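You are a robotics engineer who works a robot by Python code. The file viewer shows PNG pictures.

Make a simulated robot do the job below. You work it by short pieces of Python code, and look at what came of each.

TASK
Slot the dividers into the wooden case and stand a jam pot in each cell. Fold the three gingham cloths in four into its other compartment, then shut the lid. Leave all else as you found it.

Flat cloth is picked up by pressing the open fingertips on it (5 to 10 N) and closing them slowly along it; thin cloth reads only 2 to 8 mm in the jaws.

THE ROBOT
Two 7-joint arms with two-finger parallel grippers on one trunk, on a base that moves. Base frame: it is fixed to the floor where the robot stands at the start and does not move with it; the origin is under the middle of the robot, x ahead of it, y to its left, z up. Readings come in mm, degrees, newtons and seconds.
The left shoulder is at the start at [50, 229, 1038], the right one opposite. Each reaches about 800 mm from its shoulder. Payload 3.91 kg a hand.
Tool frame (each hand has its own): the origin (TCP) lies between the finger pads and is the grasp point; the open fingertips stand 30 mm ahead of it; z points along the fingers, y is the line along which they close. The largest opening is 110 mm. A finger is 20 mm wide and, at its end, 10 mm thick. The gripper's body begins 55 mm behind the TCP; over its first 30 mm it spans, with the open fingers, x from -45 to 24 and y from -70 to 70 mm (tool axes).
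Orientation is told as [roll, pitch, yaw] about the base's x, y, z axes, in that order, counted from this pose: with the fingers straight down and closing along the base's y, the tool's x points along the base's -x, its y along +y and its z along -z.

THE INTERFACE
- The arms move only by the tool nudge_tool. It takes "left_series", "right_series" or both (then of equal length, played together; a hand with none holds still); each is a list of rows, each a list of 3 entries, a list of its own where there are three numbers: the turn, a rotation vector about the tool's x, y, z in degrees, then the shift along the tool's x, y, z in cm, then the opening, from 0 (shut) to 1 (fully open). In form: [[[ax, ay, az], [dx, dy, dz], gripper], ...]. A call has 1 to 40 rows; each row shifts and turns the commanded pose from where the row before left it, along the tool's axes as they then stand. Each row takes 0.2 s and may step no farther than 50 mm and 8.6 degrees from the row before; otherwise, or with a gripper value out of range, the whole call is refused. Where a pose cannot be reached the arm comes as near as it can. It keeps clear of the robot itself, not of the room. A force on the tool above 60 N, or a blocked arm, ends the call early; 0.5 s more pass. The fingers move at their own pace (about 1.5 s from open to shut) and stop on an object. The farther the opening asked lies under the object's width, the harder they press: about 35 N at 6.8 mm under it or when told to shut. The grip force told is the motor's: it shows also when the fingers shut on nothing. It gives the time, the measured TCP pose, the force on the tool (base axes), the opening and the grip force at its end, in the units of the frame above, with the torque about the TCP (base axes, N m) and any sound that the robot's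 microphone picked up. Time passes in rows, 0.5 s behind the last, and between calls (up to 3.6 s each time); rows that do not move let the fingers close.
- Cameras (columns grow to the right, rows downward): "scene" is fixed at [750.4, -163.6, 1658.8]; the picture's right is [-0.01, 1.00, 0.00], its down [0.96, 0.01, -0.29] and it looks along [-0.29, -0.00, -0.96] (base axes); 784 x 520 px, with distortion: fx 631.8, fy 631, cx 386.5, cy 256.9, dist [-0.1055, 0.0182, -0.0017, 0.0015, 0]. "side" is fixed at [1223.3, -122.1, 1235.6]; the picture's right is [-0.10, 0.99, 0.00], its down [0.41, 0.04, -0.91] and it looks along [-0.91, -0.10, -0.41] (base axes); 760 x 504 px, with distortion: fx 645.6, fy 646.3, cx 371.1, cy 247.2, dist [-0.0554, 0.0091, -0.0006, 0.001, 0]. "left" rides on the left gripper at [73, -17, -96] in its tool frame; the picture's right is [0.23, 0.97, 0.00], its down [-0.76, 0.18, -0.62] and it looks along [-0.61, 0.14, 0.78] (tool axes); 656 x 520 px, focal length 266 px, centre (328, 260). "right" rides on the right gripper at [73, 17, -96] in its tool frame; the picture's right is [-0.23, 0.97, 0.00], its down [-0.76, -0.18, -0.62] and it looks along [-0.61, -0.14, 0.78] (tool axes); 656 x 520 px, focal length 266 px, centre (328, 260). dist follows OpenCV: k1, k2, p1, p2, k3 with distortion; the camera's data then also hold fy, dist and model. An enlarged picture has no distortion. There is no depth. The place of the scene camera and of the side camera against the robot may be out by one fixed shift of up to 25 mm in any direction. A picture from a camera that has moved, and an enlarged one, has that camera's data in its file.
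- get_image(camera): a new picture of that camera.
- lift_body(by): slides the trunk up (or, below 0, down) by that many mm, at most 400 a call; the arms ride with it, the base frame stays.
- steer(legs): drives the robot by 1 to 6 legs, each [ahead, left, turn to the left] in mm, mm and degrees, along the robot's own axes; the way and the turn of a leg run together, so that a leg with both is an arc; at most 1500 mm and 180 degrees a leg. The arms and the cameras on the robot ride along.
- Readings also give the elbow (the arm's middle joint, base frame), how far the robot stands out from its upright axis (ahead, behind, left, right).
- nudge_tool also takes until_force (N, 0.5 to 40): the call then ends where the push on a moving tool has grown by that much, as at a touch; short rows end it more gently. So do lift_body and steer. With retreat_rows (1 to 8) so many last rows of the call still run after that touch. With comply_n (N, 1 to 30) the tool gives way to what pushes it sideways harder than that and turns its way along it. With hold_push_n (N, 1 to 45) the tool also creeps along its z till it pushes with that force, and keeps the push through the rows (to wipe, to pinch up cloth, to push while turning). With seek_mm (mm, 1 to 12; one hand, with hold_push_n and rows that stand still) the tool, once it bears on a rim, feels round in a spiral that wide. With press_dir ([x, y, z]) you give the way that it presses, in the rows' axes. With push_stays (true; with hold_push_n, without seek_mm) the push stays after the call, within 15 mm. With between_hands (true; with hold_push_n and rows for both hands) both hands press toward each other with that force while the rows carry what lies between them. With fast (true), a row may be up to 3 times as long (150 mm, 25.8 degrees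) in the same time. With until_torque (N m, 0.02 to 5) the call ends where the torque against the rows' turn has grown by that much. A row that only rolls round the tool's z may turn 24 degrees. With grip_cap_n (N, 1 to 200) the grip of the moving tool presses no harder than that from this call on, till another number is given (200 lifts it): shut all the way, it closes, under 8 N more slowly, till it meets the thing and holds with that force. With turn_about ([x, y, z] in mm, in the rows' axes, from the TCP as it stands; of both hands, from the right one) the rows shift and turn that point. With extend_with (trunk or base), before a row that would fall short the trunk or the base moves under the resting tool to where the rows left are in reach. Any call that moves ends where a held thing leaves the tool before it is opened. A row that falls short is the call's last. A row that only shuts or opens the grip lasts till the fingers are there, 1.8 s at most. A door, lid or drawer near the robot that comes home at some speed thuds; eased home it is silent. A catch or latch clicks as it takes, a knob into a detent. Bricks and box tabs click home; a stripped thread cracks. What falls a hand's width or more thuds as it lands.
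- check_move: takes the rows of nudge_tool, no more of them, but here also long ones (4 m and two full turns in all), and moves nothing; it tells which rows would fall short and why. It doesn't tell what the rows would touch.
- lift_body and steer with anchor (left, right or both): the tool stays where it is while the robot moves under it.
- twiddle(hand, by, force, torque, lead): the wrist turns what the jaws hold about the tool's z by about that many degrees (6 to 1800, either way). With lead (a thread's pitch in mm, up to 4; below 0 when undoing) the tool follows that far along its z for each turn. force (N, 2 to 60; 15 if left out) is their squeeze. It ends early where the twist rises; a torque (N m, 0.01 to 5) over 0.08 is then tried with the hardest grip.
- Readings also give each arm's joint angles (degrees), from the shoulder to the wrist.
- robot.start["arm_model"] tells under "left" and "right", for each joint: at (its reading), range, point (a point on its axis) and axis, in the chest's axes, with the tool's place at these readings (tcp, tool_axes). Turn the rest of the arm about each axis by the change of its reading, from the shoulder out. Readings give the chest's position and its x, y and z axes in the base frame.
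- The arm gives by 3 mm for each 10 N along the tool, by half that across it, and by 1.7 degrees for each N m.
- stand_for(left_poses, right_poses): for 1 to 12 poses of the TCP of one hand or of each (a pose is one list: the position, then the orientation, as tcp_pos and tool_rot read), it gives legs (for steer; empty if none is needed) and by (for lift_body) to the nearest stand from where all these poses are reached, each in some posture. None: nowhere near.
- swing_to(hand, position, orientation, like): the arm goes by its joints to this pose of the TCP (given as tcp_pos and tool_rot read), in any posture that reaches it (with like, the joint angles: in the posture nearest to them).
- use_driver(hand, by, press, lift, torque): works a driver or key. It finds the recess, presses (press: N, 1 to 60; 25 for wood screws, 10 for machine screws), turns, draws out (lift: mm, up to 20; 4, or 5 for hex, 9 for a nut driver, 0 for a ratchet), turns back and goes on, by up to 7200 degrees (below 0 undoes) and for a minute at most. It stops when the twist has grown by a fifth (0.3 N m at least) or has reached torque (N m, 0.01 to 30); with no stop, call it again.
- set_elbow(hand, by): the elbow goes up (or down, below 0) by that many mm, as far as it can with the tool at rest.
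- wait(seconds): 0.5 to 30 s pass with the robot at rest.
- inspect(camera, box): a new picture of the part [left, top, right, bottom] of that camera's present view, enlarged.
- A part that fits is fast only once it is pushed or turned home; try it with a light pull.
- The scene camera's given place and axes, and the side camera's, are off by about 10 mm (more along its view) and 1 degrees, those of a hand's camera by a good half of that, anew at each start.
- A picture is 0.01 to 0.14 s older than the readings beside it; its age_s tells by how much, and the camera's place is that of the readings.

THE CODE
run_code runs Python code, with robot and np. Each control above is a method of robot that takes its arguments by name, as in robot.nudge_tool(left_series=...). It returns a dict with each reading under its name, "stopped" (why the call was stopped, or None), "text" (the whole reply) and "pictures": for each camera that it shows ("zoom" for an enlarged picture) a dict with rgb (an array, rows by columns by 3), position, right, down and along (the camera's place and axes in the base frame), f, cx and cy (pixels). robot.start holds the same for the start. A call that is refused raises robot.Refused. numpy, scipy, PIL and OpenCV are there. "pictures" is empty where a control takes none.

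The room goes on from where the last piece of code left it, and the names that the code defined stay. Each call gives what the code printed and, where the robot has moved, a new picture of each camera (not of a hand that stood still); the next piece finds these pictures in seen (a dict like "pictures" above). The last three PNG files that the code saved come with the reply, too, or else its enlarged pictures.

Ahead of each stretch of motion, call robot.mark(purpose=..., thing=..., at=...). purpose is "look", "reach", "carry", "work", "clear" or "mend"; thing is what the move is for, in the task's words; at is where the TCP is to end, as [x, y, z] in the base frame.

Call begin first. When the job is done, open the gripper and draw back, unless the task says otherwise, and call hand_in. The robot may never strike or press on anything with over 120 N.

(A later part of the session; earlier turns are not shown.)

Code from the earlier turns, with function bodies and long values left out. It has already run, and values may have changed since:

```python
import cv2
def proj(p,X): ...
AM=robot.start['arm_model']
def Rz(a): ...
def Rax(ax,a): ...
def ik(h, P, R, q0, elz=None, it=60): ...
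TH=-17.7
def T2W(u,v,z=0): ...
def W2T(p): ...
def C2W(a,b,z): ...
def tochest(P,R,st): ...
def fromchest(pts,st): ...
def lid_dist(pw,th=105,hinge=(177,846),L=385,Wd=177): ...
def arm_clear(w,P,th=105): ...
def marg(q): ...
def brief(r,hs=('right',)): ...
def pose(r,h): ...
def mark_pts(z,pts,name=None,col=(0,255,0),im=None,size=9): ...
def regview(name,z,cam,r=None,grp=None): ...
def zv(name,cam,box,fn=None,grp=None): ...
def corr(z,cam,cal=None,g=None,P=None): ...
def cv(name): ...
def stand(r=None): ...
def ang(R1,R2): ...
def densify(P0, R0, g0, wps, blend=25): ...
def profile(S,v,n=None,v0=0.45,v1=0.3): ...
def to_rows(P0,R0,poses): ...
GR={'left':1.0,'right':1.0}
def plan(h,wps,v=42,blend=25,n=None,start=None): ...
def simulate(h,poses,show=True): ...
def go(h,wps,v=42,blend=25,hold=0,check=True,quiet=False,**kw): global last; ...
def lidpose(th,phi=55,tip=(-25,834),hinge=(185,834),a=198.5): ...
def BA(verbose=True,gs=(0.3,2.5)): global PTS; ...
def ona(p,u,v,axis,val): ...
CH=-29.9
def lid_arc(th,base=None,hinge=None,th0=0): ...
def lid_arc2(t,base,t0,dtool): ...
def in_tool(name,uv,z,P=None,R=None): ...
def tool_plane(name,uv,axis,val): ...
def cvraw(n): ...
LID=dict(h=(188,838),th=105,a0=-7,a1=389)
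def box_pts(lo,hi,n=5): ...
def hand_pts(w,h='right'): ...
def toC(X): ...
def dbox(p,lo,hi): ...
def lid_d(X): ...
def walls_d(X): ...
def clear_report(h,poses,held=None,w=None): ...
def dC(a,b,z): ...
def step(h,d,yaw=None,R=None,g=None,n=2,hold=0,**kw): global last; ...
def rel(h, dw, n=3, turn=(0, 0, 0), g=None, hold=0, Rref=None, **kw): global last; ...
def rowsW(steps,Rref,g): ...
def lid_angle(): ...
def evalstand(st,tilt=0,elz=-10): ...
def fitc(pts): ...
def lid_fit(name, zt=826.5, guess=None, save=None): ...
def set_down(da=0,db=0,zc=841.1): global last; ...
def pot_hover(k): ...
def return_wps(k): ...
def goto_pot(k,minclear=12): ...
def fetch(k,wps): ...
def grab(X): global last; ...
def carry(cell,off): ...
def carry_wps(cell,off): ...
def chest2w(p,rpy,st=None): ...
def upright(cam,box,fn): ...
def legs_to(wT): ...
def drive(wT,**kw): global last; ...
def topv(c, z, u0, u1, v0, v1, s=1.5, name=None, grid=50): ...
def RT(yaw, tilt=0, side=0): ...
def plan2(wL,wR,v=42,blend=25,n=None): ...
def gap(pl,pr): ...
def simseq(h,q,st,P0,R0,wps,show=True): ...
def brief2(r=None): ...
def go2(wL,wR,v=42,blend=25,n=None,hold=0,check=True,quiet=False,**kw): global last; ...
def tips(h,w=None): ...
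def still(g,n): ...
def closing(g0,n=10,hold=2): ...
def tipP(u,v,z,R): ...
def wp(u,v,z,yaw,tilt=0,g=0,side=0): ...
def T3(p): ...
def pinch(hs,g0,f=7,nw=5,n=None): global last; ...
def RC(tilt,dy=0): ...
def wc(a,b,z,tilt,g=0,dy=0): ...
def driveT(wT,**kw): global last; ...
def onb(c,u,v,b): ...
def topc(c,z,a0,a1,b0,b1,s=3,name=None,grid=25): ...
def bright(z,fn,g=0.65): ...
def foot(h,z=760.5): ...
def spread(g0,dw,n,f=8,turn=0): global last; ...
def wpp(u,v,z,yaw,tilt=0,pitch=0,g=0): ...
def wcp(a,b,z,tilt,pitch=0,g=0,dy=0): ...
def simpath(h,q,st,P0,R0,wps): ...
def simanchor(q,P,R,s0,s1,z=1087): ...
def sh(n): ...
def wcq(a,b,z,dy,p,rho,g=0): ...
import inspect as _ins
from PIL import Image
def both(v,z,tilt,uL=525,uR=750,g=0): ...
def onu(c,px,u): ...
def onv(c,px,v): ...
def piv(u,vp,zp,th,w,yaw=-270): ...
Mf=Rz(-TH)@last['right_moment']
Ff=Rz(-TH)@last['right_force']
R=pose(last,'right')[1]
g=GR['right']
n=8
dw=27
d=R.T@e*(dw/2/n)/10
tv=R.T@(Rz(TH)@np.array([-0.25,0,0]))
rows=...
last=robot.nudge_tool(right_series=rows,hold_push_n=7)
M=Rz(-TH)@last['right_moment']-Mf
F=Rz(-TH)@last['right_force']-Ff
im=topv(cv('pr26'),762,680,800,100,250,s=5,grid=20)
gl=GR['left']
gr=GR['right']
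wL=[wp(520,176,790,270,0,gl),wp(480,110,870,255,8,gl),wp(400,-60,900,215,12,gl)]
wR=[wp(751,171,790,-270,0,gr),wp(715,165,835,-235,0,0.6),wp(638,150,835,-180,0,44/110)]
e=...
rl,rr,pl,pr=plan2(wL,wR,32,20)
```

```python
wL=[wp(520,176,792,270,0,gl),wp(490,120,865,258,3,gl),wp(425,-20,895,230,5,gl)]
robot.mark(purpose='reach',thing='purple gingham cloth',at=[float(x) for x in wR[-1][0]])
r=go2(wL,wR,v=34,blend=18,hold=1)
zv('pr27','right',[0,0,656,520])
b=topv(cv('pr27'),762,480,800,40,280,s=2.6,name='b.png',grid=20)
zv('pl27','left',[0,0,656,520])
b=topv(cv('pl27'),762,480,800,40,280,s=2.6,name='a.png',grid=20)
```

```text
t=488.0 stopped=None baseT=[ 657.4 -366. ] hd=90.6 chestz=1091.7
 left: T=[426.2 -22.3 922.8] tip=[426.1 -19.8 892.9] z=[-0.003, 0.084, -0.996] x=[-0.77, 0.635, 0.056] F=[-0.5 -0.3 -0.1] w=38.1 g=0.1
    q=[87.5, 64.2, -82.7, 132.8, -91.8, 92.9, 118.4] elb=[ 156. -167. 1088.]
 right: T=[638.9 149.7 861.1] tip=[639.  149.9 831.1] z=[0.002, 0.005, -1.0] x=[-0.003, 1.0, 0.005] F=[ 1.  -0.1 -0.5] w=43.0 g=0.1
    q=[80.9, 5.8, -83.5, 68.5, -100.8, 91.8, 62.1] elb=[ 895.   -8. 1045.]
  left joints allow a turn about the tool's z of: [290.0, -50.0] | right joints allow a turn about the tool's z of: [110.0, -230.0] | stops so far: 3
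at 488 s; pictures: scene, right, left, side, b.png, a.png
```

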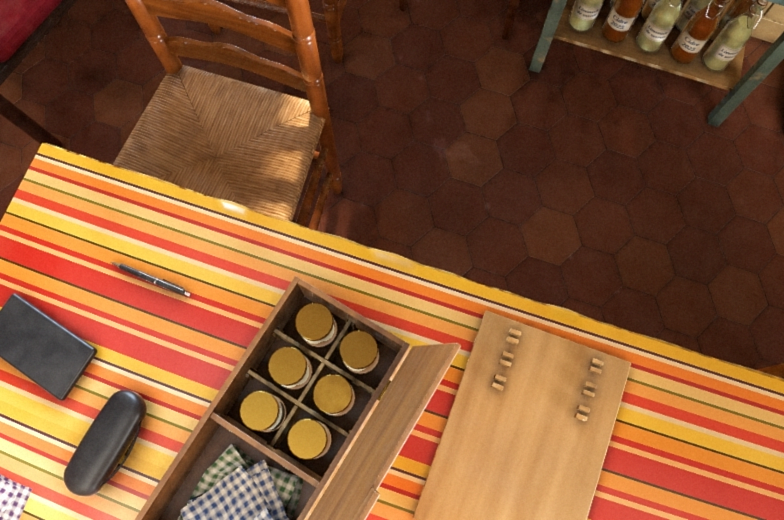

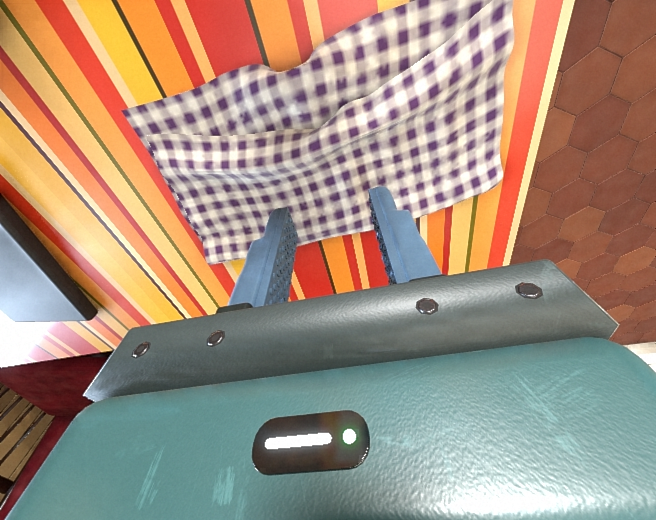

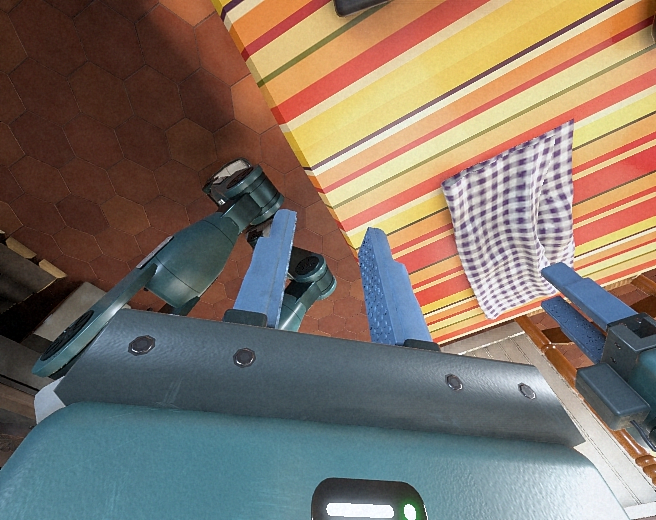

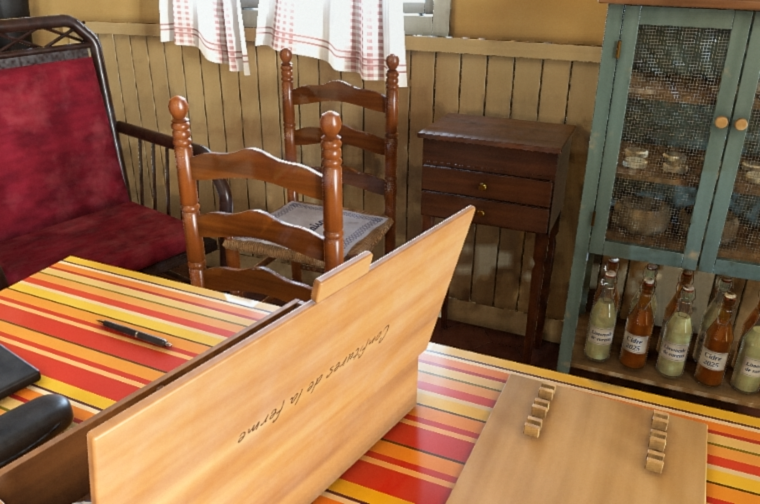

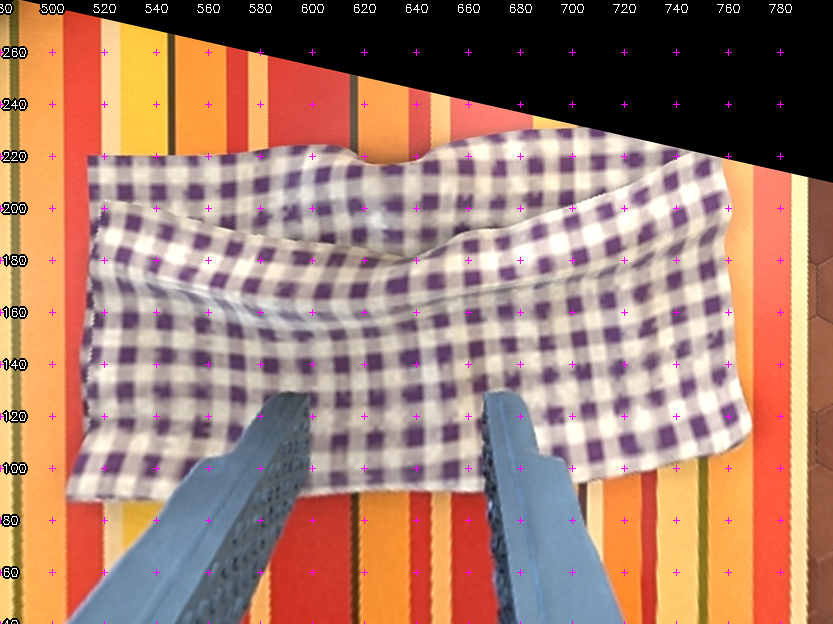

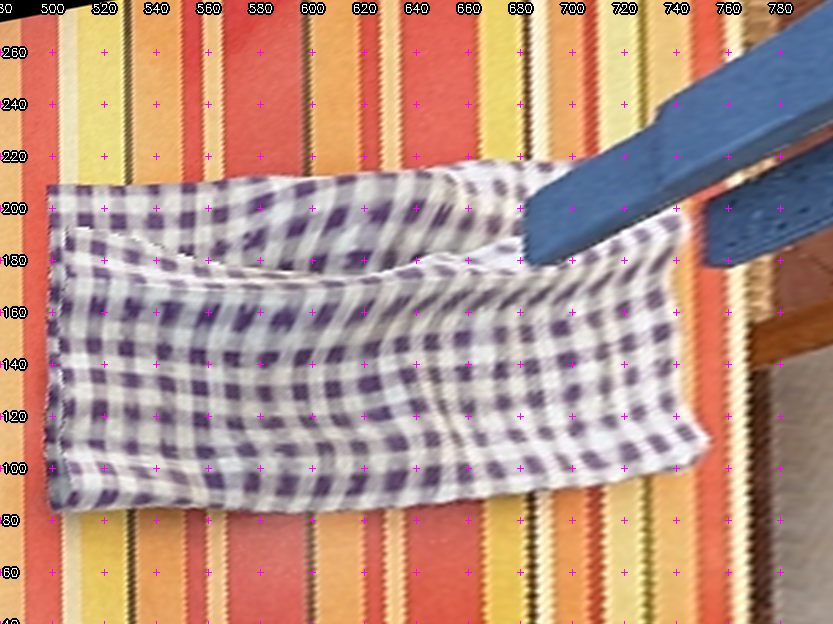

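```python
g=44/110
robot.mark(purpose='reach',thing='purple gingham cloth',at=[float(x) for x in T2W(638,140,791)])
r=go('right',[wp(638,141,790,-177,0,g),wp(638,140,767.5,-177,0,g)],v=16,blend=8,quiet=True)
robot.mark(purpose='work',thing='purple gingham cloth',at=[float(x) for x in T2W(638,140,791)])
pinch(['right'],g,8)
zv('pr28','right',[0,0,656,520])
b=topv(cv('pr28'),762,480,800,40,280,s=2.6,name='b.png',grid=20)
zv('pl28','left',[400,90,640,340],'a.png');
```

```text
t=493.4 stopped=None baseT=[ 657.4 -366. ] hd=90.6 chestz=1091.8
 left: T=[426.1 -22.6 922.9] tip=[426.1 -20.1 893. ] z=[-0.003, 0.084, -0.996] x=[-0.77, 0.635, 0.056] F=[-0.9 -0.2 -0.1] w=38.1 g=0.1
    q=[87.5, 64.1, -82.7, 132.8, -91.8, 92.9, 118.5] elb=[ 156. -167. 1088.]
 right: T=[637.  140.  790.3] tip=[636.8 140.  760.3] z=[-0.005, 0.001, -1.0] x=[-0.051, 0.999, 0.002] F=[0.  0.3 6.9] w=1.8 g=35.3
    q=[74.6, 5.5, -87.2, 67.2, -104.5, 85.0, 59.4] elb=[ 893.  -15. 1010.]
  right joints allow a turn about the tool's z of: [130.0, -230.0] | stops so far: 3
at 493 s; pictures: scene, right, side, b.png, a.png
```

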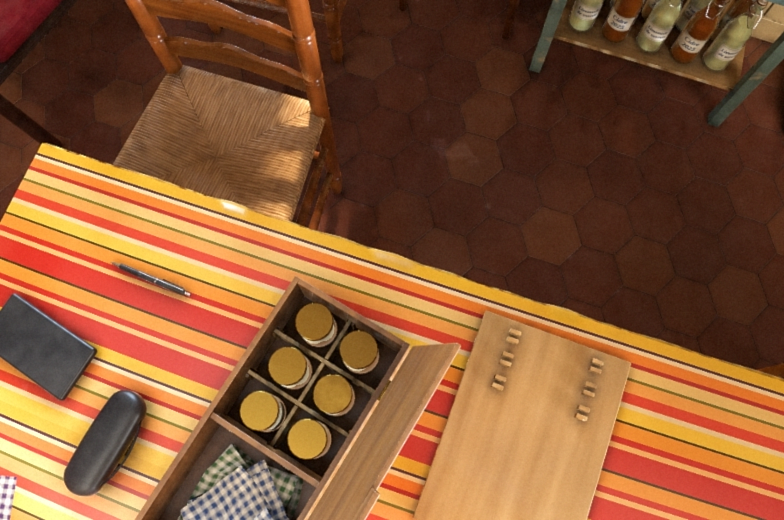

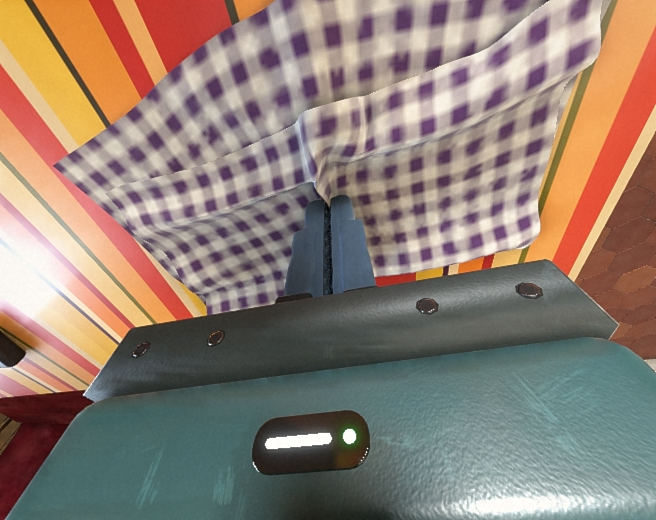

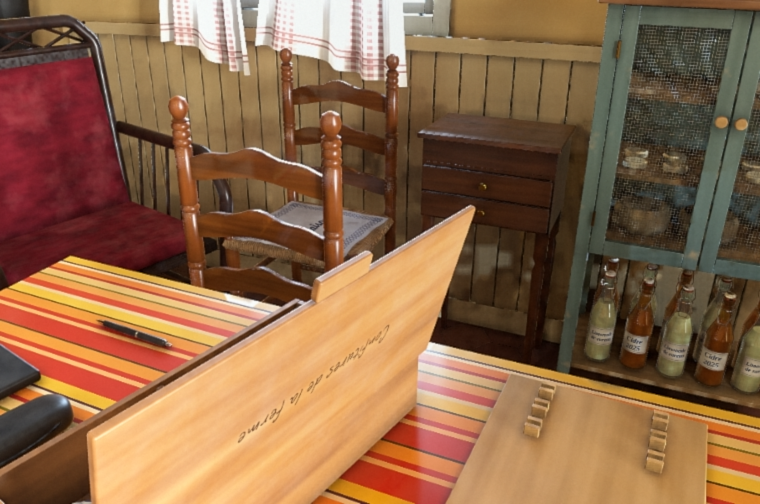

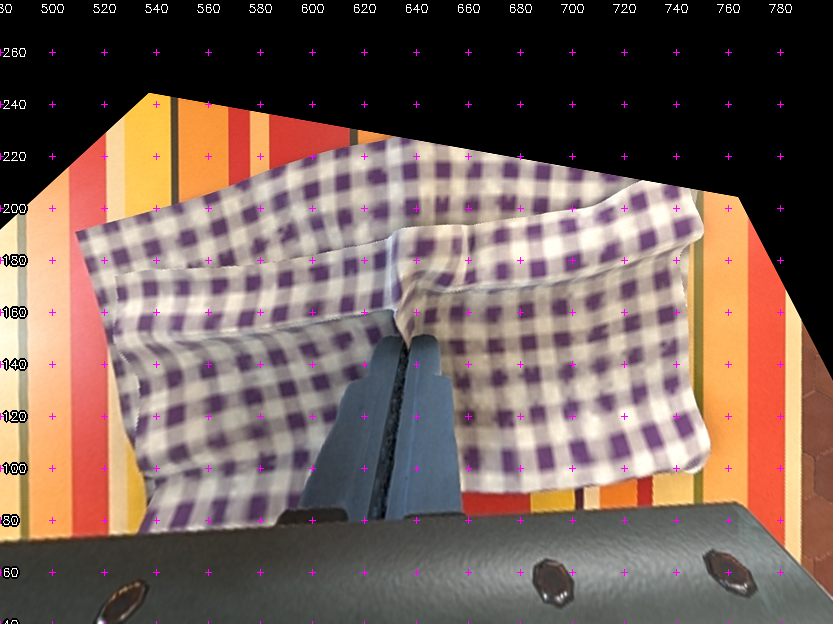

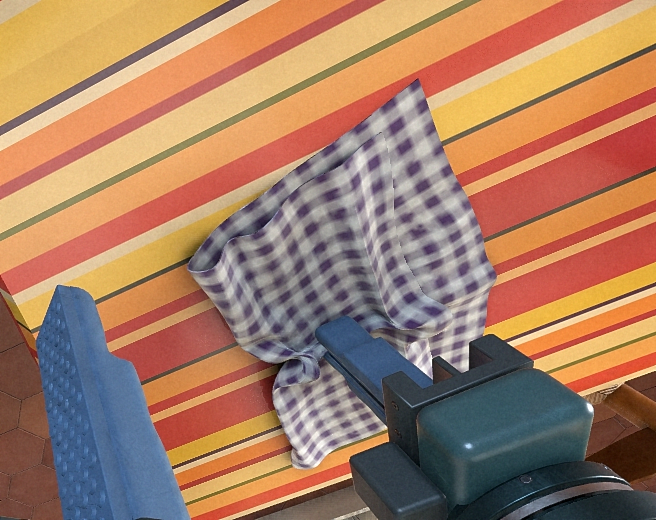

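```python
zv('pr29','right',[270,90,420,260],'b.png');zv('pl29','left',[470,210,590,310],'a.png');print(last['right_grip_width'])
```

```text
1.8
at 493 s; pictures: b.png, a.png
```

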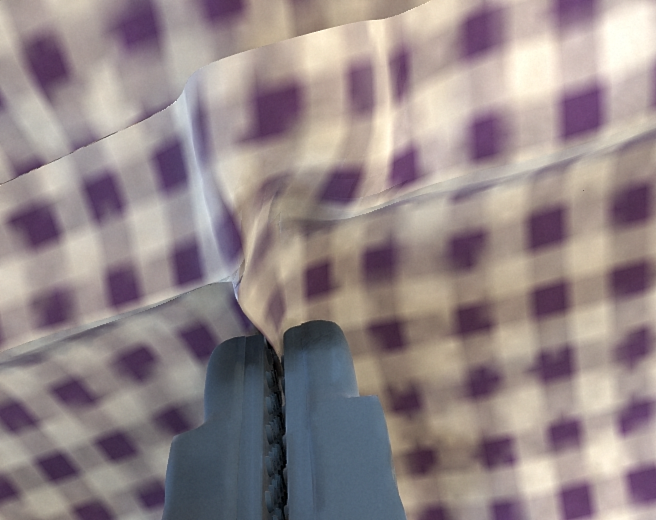

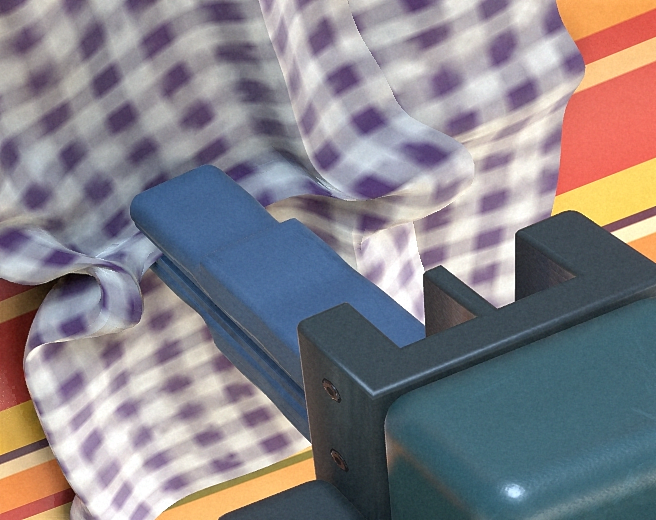

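```python
robot.mark(purpose='mend',thing='purple gingham cloth',at=[float(x) for x in T2W(637,140,791)])
n=9;g=46/110
rows=[[[0,0,0],[0,0,0],float(0.02+(g-0.02)*(i+1)/n)] for i in range(n)]+still(g,1)
last=robot.nudge_tool(right_series=rows,hold_push_n=7);GR['right']=g
brief2()
zv('pr30','right',[0,0,656,520])
b=topv(cv('pr30'),762,480,800,40,280,s=2.6,name='b.png',grid=20)
zv('pl30','left',[400,90,640,340],'a.png');print(Rz(-TH)@last['right_moment'])
```

```text
t=497.8 stopped=None baseT=[ 657.4 -366. ] hd=90.6 chestz=1091.5
 left: T=[426.1 -22.6 923. ] tip=[426.1 -20.1 893.1] z=[-0.003, 0.084, -0.996] x=[-0.77, 0.635, 0.056] F=[-0.8 -0.2  0.1] w=38.1 g=0.1
    q=[87.5, 64.1, -82.7, 132.8, -91.8, 92.9, 118.5] elb=[ 156. -167. 1088.]
 right: T=[635.8 139.9 790.2] tip=[635.9 139.9 760.2] z=[0.004, -0.002, -1.0] x=[-0.056, 0.998, -0.002] F=[ 0.1 -1.3  7.4] w=44.8 g=0.0
    q=[74.7, 5.0, -87.4, 66.7, -104.5, 85.3, 59.2] elb=[ 891.  -15. 1011.]
  right joints allow a turn about the tool's z of: [130.0, -230.0] | stops so far: 3
[ 0.039  0.075 -0.01 ]
at 498 s; pictures: scene, right, side, b.png, a.png
```

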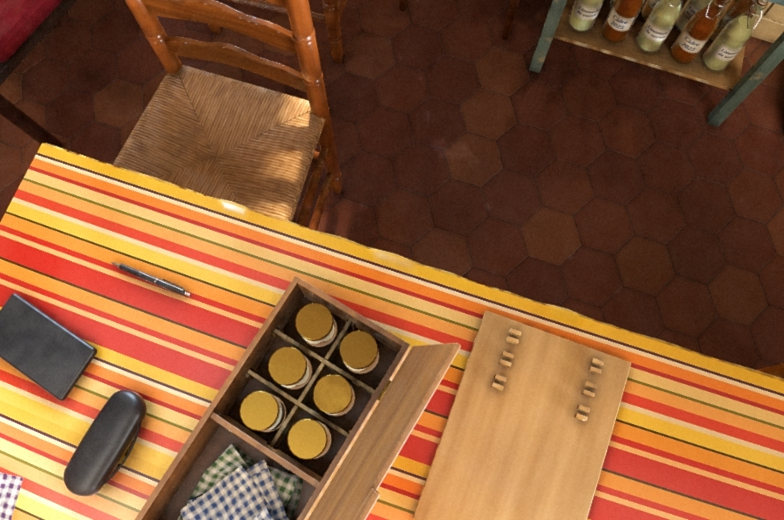

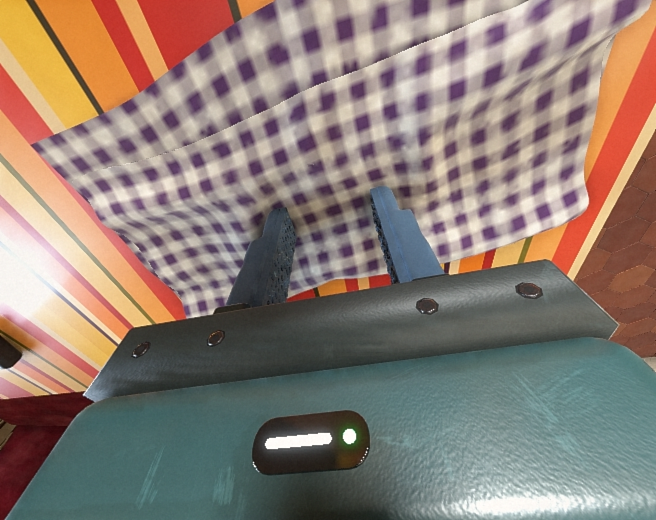

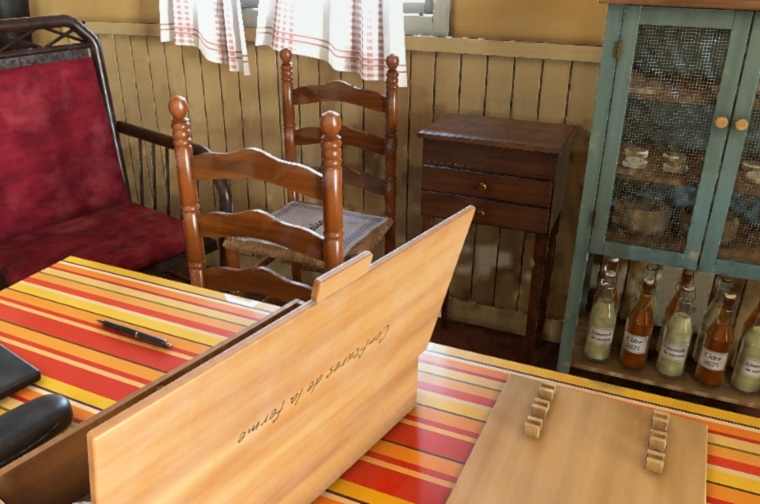

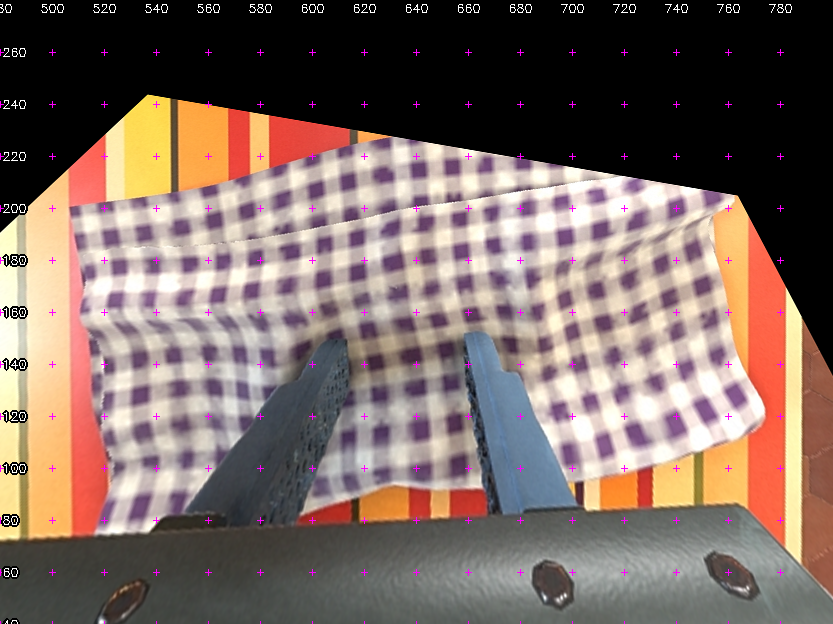

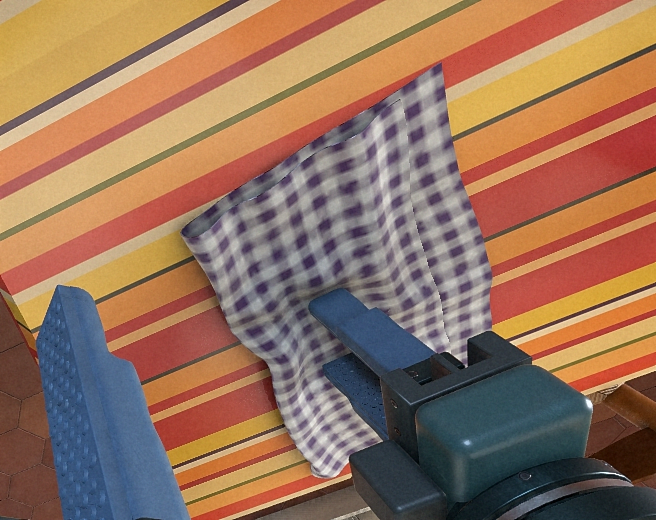

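```python
g=58/110
r=go('right',[wp(636,140,773,-176,0,46/110),wp(640,134,774,-171,0,g),wp(640,134,767,-171,0,g)],v=7,blend=2,quiet=True)
pinch(['right'],g,10,nw=6,n=18)
zv('pr31','right',[0,0,656,520])
b=topv(cv('pr31'),762,480,800,40,280,s=2.6,name='b.png',grid=20)
zv('pl31','left',[400,90,640,340],'a.png');
```

```text
t=508.8 stopped=None baseT=[ 657.4 -366. ] hd=90.6 chestz=1091.8
 left: T=[426.2 -22.7 923.1] tip=[426.1 -20.2 893.2] z=[-0.003, 0.084, -0.996] x=[-0.77, 0.635, 0.056] F=[-0.6 -0.1 -0.2] w=38.1 g=0.0
    q=[87.5, 64.1, -82.7, 132.8, -91.8, 92.9, 118.5] elb=[ 156. -167. 1088.]
 right: T=[641.2 134.1 790.2] tip=[641.  134.3 760.2] z=[-0.006, 0.006, -1.0] x=[-0.156, 0.988, 0.007] F=[ 2.4 -0.2 10.8] w=2.4 g=35.1
    q=[74.7, 7.0, -87.8, 70.1, -104.6, 84.7, 54.7] elb=[ 901.  -16. 1011.]
  right joints allow a turn about the tool's z of: [120.0, -220.0] | stops so far: 3
at 509 s; pictures: scene, right, side, b.png, a.png
```

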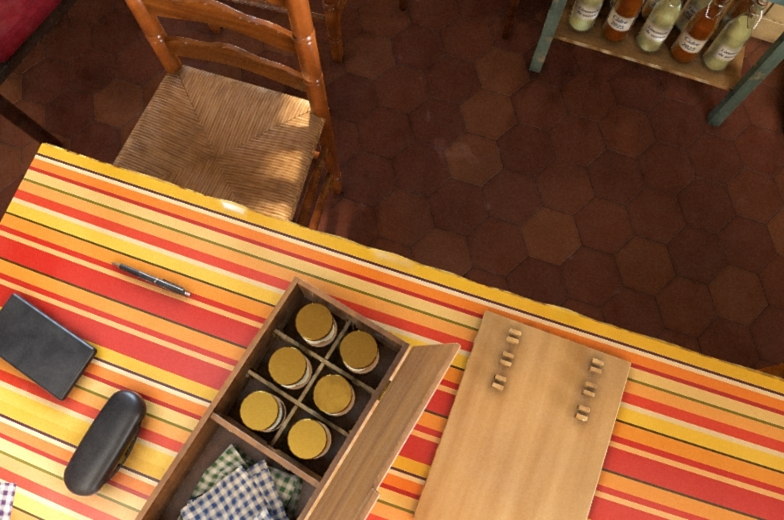

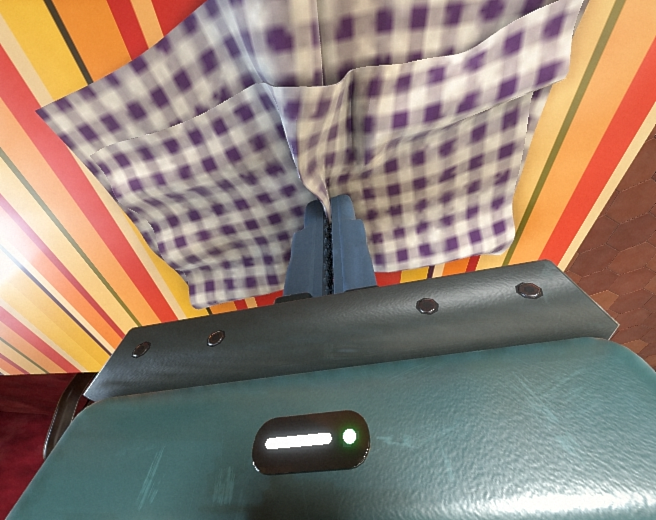

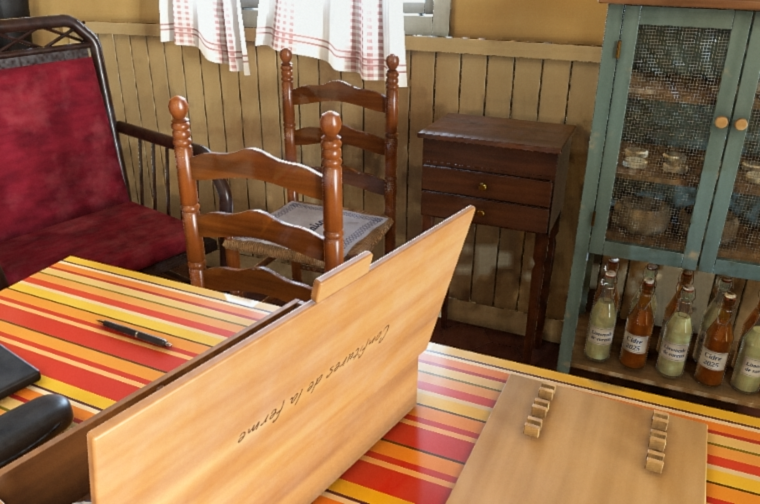

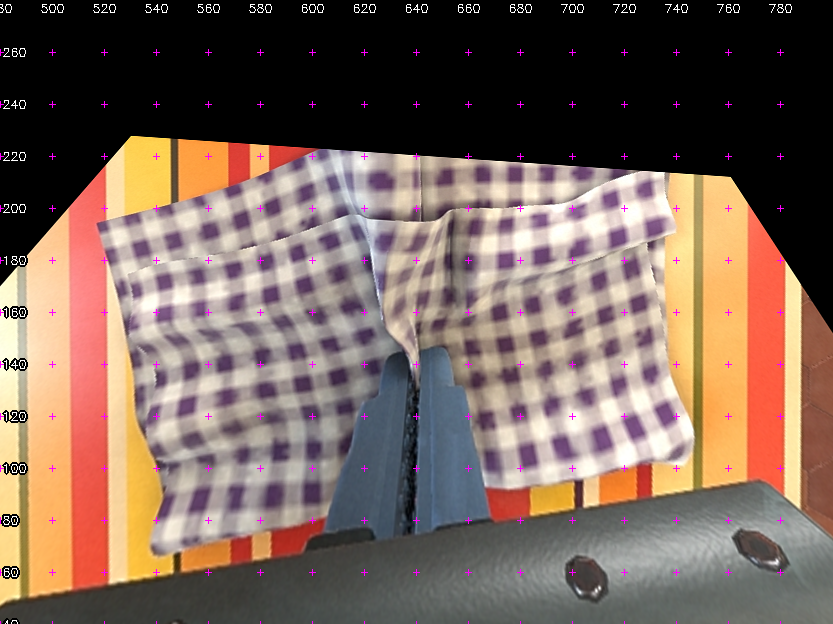

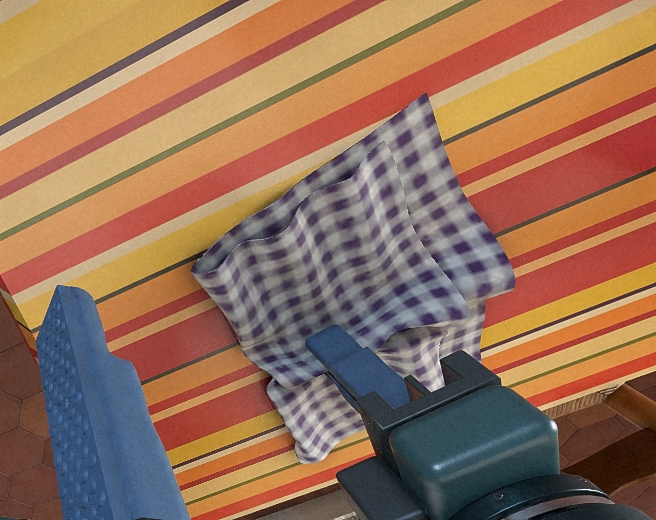

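```python
robot.mark(purpose='work',thing='purple gingham cloth',at=[float(x) for x in T2W(641,134,830)])
r=go('right',[wp(641,134,802,-171,0,0)],v=8,blend=2,hold=1,quiet=True)
brief2()
zv('pr32','right',[100,0,560,365],'b.png')
zv('pl32','left',[420,110,620,320],'a.png');
```

```text
t=510.7 stopped=None baseT=[ 657.4 -366. ] hd=90.6 chestz=1091.6
 left: T=[426.1 -22.2 922.8] tip=[426.  -19.7 892.9] z=[-0.003, 0.084, -0.996] x=[-0.77, 0.635, 0.056] F=[-0.7 -0.4 -0.3] w=38.1 g=0.0
    q=[87.5, 64.1, -82.7, 132.8, -91.8, 92.9, 118.5] elb=[ 156. -167. 1088.]
 right: T=[641.8 133.8 826.7] tip=[641.7 133.6 796.7] z=[-0.003, -0.006, -1.0] x=[-0.156, 0.988, -0.005] F=[ 1.1 -0.4 -0.8] w=2.4 g=34.9
    q=[77.9, 7.6, -85.9, 72.0, -101.8, 88.6, 55.6] elb=[ 904.  -12. 1028.]
  right joints allow a turn about the tool's z of: [120.0, -220.0] | stops so far: 3
at 511 s; pictures: scene, right, side, b.png, a.png
```

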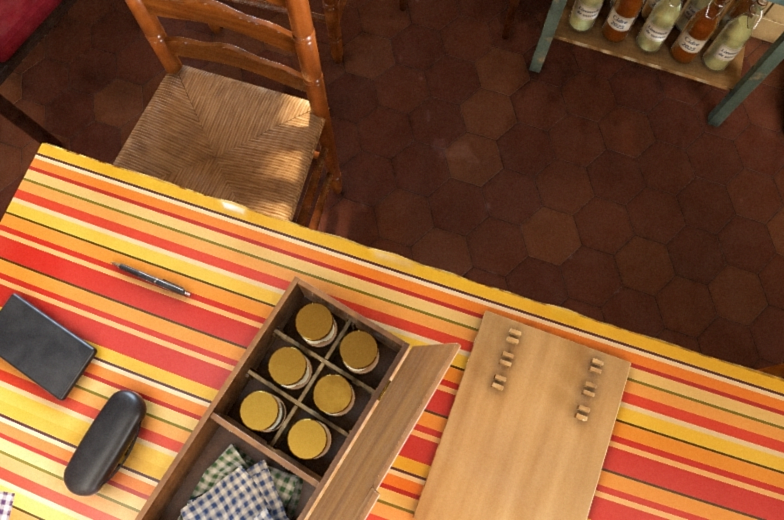

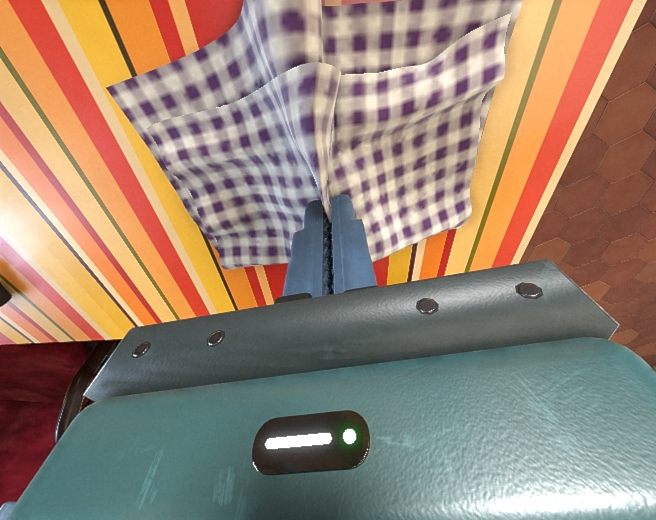

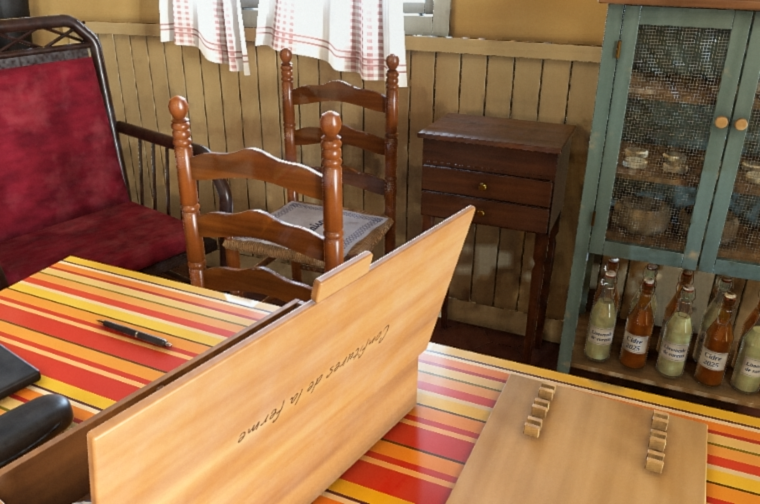

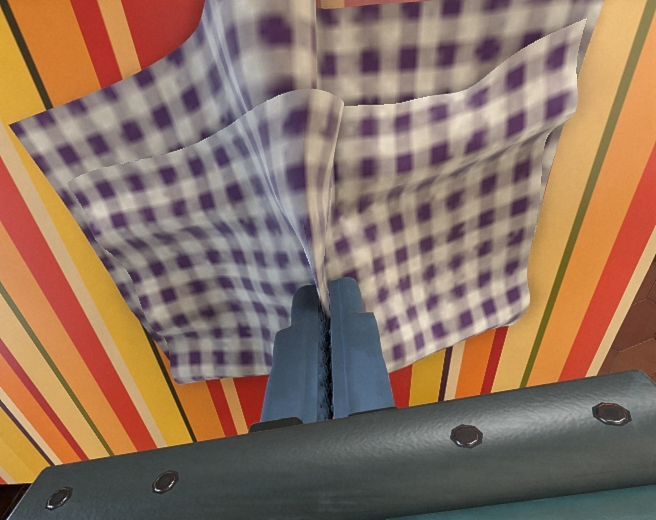

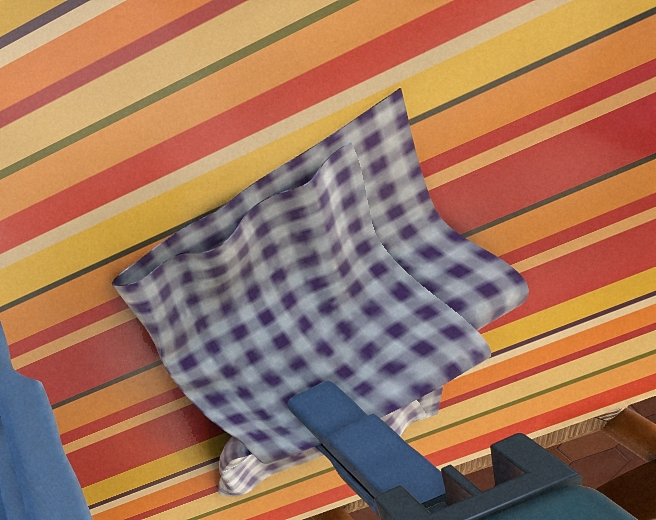

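```python
def stT(u,v,hd,z=1090):
    b=T2W(u,v);return (b[0],b[1],hd+TH,z)
RG=np.array(AM['right']['range'])
def marg(Q): return np.minimum(Q-RG[:,0],RG[:,1]-Q).min(0).round()
def lidwp(th,p,rad=195,a=200,hinge=(190.5,840),back=0,g=0,dy=0):
    t=np.radians(th);b=hinge[0]-rad*np.cos(t)+2.5*np.sin(t);z=hinge[1]+rad*np.sin(t)+2.5*np.cos(t)
    R=Rz(CH-TH)@RT(dy)@Rax([0,1,0],-(90-p));piv=C2W(a,b,z);return (piv-(24+back)*R[:,2],R,g)
q0=np.array(last['right_joint angles']);P0,R0=pose(last,'right')
A=[wp(638,145,900,-165,0),wpp(610,190,965,-110,0,14),wpp(560,255,985,-30,0,38)]
q1,e,Q=simpath('right',q0,stand(),P0,R0,A);print('lift',q1.round(),round(e,1),marg(Q))
lay3=[wcq(85,62,992,20,42,10),wcq(108,64,958,18,40,15),wcq(168,104,892,8,33,22),wcq(228,130,856,0,28,25),wcq(292,126,850,0,28,20),wcq(338,123,835,0,26,11),wcq(359,122,815,0,24,3),wcq(358,95,850,0,24,2),wcq(325,95,905,0,18,0)]
for fin in [(349,-354,147),(320,-354,150),(300,-352,155),(300,-352,165),(280,-352,160)]:
    path=[(657.4,-366,90.6),(540,-380,112),(420,-378,135),fin];q=q1;ee=0
    for s0,s1 in zip(path[:-1],path[1:]):
        q,e,st=simanchor(q,A[-1][0],A[-1][1],s0,s1,1090);ee=max(ee,e)
    q2,e2,Q2=simpath('right',q,st,A[-1][0],A[-1][1],lay3)
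    print(fin,'anch',q.round(),round(ee,1),'lay',round(e2,1),marg(Q2),q2.round())
    for p0 in (15,25):
        Lw=[lidwp(105.5,p0,back=60),lidwp(105.5,p0)]+[lidwp(t,p0+(35-p0)*(105.5-t)/105.5) for t in (90,70,50,30,10,0)]
        q3,e3,Q3=simpath('right',q2,st,lay3[-1][0],lay3[-1][1],Lw);print('   lid',p0,round(e3,1),marg(Q3),q3.round())
```

```text
lift [  96.  -17.  -86.   41. -125.   95.  -89.] 46.0 [71.  6. 58. 25. 39.  7. 83.]
(349, -354, 147) anch [ 100.  131.  -79.  131. -121.  103. -103.] 0.0 lay 0.0 [71. 21. 58. 15. 40. 14. 16.] [  87.   80.  -80.   49. -106.   81. -142.]
   lid 15 100.9 [74. 53. 14.  2.  2. 38. 34.] [  75.   30.  -72.    4. -152.   69. -111.]
   lid 25 19.1 [76. 66. 50.  6. 12. 35. 33.] [  77.   78.  -97.   93. -152.   75.  -76.]
(320, -354, 150) anch [ 101.  141.  -77.  130. -121.   99. -111.] 0.0 lay 0.0 [70. 11. 51. 16. 41. 17. 11.] [  86.   88.  -80.   50. -104.   80. -145.]
   lid 15 0.0 [83. 56. 52. 11.  2. 38. 31.] [  73.   87.  -95.   98. -153.   73.  -75.]
   lid 25 10.8 [78. 56. 51. 14. 11. 38. 30.] [  74.   87.  -96.   98. -153.   73.  -75.]
(300, -352, 155) anch [ 114.  146.  -75.  126. -128.  109. -125.] 11.1 lay 0.0 [51.  3. 25. 17. 35.  9.  7.] [ 102.   98.  -92.   52. -106.   81. -149.]
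   lid 15 0.0 [68. 44. 33. 28.  4. 38. 27.] [  90.   99. -114.  102. -155.   70.  -76.]
   lid 25 123.4 [68. 49. 56.  5. 10. 37. 26.] [  71.   47.  -59.    7. -154.   71. -119.]
(300, -352, 165) anch [ 141.  142.  -63.  110. -153.  111. -160.] 79.4 lay 56.5 [14.  1. 38. 23.  1.  4.  1.] [ 120.  111.  -89.   51. -124.   89. -157.]
   lid 15 0.0 [50. 25. 27. 34.  2. 30. 18.] [ 106.  120. -120.  105. -160.   70.  -86.]
   lid 25 0.0 [50. 22. 24. 22.  2. 30. 18.] [ 113.  123. -123.  105. -162.   72.  -91.]
(280, -352, 160) anch [ 111.  144.  -71.  112. -129.  108. -131.] 56.1 lay 33.6 [25.  1. 28. 22. 26.  3.  2.] [ 121.  106.  -95.   51. -120.   87. -157.]
   lid 15 0.0 [49. 28. 19. 33.  1. 32. 19.] [ 118.  119. -128.  105. -162.   72.  -92.]
   lid 25 0.0 [48. 27. 19. 19.  2. 31. 19.] [ 120.  119. -128.  105. -162.   72.  -93.]
at 511 s; pictures: none, as the robot has not moved
```

```python
import itertools,time
def simanchor2(q,P,R,path,z=1090,n=5):
    e0=0;Q=[]
    for s0,s1 in zip(path[:-1],path[1:]):
        for t in np.linspace(0,1,n+1)[1:]:
            s=np.array(s0)+(np.array(s1)-np.array(s0))*t;st=stT(*s,z);q,ep,er,pts=ik('right',*tochest(P,R,st),q);e0=max(e0,ep,er);Q.append(q)
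    return q,e0,st,np.array(Q)
fin=(320,-354,150);path=[(657.4,-366,90.6),(540,-380,112),(420,-378,135),fin]
res=[];t0=time.time()
for u,v,z,yaw,p in itertools.product((560,620),(180,230,280),(960,),(-15,-45,-75),(25,35)):
    A=[wp(638,142,890,-160,0),wpp(u,v,z,yaw,0,p)]
    q1,e1,Q1=simpath('right',q0,stand(),P0,R0,A)
    if e1>1: continue
    q2,e2,st,Q2=simanchor2(q1,A[-1][0],A[-1][1],path)
    if e2>1: print((u,v,z,yaw,p),'anchor fail',round(e2));continue
    print((u,v,z,yaw,p),marg(Q1),marg(Q2),q2.round())
    if time.time()-t0>100: break
```

```text
(560, 180, 960, -15, 25) anchor fail 28
(560, 180, 960, -15, 35) anchor fail 58
(560, 180, 960, -45, 25) [70.  2. 54. 40. 62. 11. 98.] [62.  2. 52.  9. 56.  2. 78.] [  99.  145.  -75.  134. -108.  109.  -94.]
(560, 230, 960, -15, 25) [70.  9. 54. 44. 60. 15. 68.] [57.  3. 51. 17. 52.  9. 38.] [ 113.  144.  -78.  126. -112.  106. -134.]
(560, 230, 960, -15, 35) anchor fail 19
(560, 280, 960, -15, 35) [71.  3. 48. 32. 55. 14. 64.] [50.  5. 39. 19. 38. 15. 35.] [ 120.  142.  -84.  124. -125.  100. -137.]
(620, 180, 960, -15, 25) anchor fail 57
(620, 180, 960, -15, 35) anchor fail 76
(620, 180, 960, -45, 25) anchor fail 29
(620, 180, 960, -45, 35) anchor fail 27
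(620, 180, 960, -75, 25) anchor fail 70
(620, 230, 960, -15, 25) anchor fail 15
(620, 230, 960, -15, 35) anchor fail 41
(620, 230, 960, -45, 25) [70.  9. 53. 39. 60. 12. 90.] [58.  4. 50. 23. 46.  2. 60.] [ 108.  143.  -77.  119. -118.  111. -112.]
(620, 230, 960, -45, 35) anchor fail 27
(620, 280, 960, -15, 25) [71. 14. 54. 39. 60. 15. 58.] [58.  6. 51. 32. 50. 15. 25.] [ 112.  141.  -77.  109. -114.  100. -147.]
(620, 280, 960, -15, 35) [69. 14. 48. 48. 54. 14. 70.] [38.  3. 40. 23. 33. 10. 17.] [ 132.  144.  -79.  117. -131.  105. -155.]
at 511 s; pictures: none, as the robot has not moved
```

```python
A=[wp(639,140,885,-163,0),wpp(612,205,955,-90,0,8),wpp(585,275,980,-15,0,30)]
q1,e1,Q1=simpath('right',q0,stand(),P0,R0,A);print(e1,marg(Q1),q1.round())
q2,e2,st,Q2=simanchor2(q1,A[-1][0],A[-1][1],path[:3]);print(e2,marg(Q2),q2.round())
if e1<1 and e2<1:
    robot.mark(purpose='carry',thing='purple gingham cloth',at=[float(x) for x in A[-1][0]])
    r=go('right',A,v=26,blend=25,hold=2,quiet=True)
    brief2()
    zv('pr33','right',[150,0,500,277],'b.png')
```

```text
1.3721594884184452 [69.  2. 53. 16. 57. 12. 61.] [ 101.  -15.  -94.   38. -107.   83. -111.]
0.00128067738082234 [55. 22. 49. 28. 49. 16. 60.] [ 115.  102.  -95.  116. -115.   99. -112.]
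at 511 s; pictures: none, as the robot has not moved
```

```python
A=[wp(641,140,885,-163,0),wpp(636,200,950,-92,0,3),wpp(605,270,980,-15,0,28)]
q1,e1,Q1=simpath('right',q0,stand(),P0,R0,A);print(e1,marg(Q1),q1.round())
q2,e2,st,Q2=simanchor2(q1,A[-1][0],A[-1][1],path[:3]);print(e2,marg(Q2),q2.round())
if e1<1 and e2<1:
    robot.mark(purpose='carry',thing='purple gingham cloth',at=[float(x) for x in A[-1][0]])
    r=go('right',A,v=26,blend=25,hold=2,quiet=True)
    brief2()
    zv('pr33','right',[150,0,500,277],'b.png')
```

```text
0.0030170297319050523 [69. 11. 55. 36. 58. 14. 62.] [ 101.  -10.  -92.   45. -106.   85. -110.]
0.0004436501312627506 [57. 26. 52. 29. 51. 15. 56.] [ 113.  104.  -92.  115. -113.  100. -116.]
t=518.8 stopped=None baseT=[ 657.4 -366. ] hd=90.6 chestz=1091.6
 left: T=[426.2 -22.2 922.7] tip=[426.1 -19.7 892.8] z=[-0.004, 0.083, -0.997] x=[-0.77, 0.635, 0.056] F=[-0.6 -0.4 -0.1] w=38.1 g=0.1
    q=[87.5, 64.1, -82.7, 132.8, -91.8, 92.9, 118.5] elb=[ 156. -167. 1088.]
 right: T=[ 601.   256.7 1006.2] tip=[604.7 270.2 979.7] z=[0.124, 0.451, -0.884] x=[-0.227, -0.854, -0.468] F=[ 0.1  0.1 -0.9] w=2.4 g=35.0
    q=[100.8, -10.2, -92.9, 43.5, -105.2, 84.6, -110.5] elb=[ 809.  -19. 1147.]
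  right joints allow a turn about the tool's z of: [290.0, -60.0] | stops so far: 3
at 519 s; pictures: scene, right, side, b.png
```

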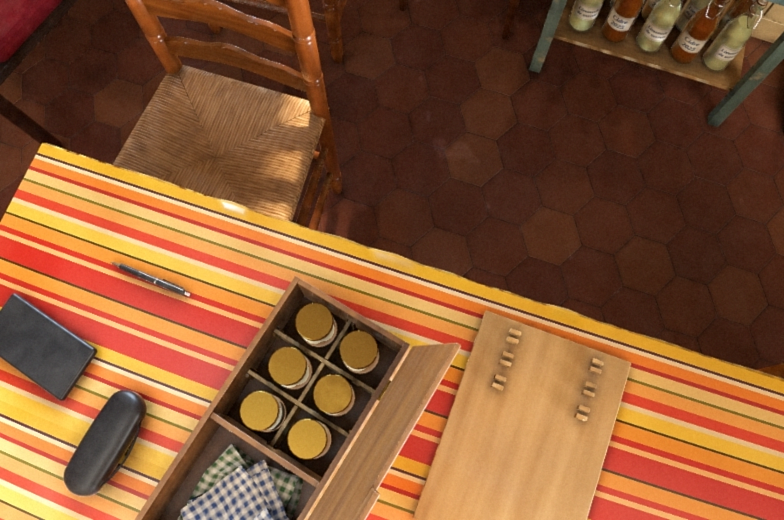

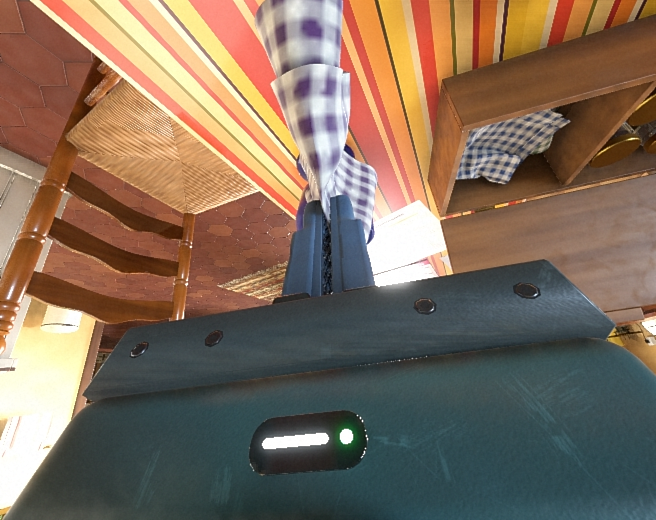

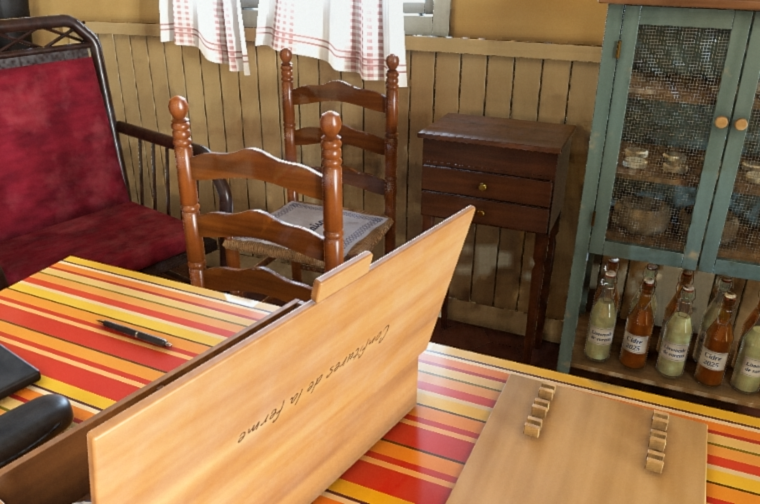

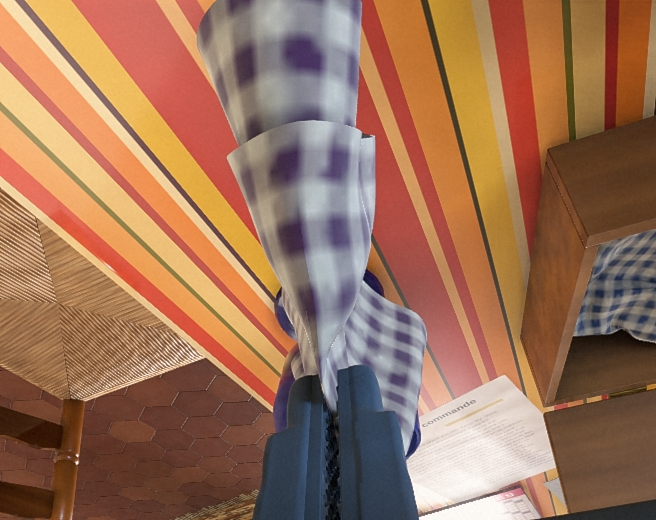

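```python
zv('pl34','left',[0,0,656,520],'a.png');print([p.round() for p in proj(cv('pl34'),np.array([T2W(600,260,980),T2W(600,260,860)]))])
zv('pl35','left',[506,120,656,420],'b.png');
```

```text
[array([1111.,  371.]), array([738., 232.])]
at 519 s; pictures: a.png, b.png
```

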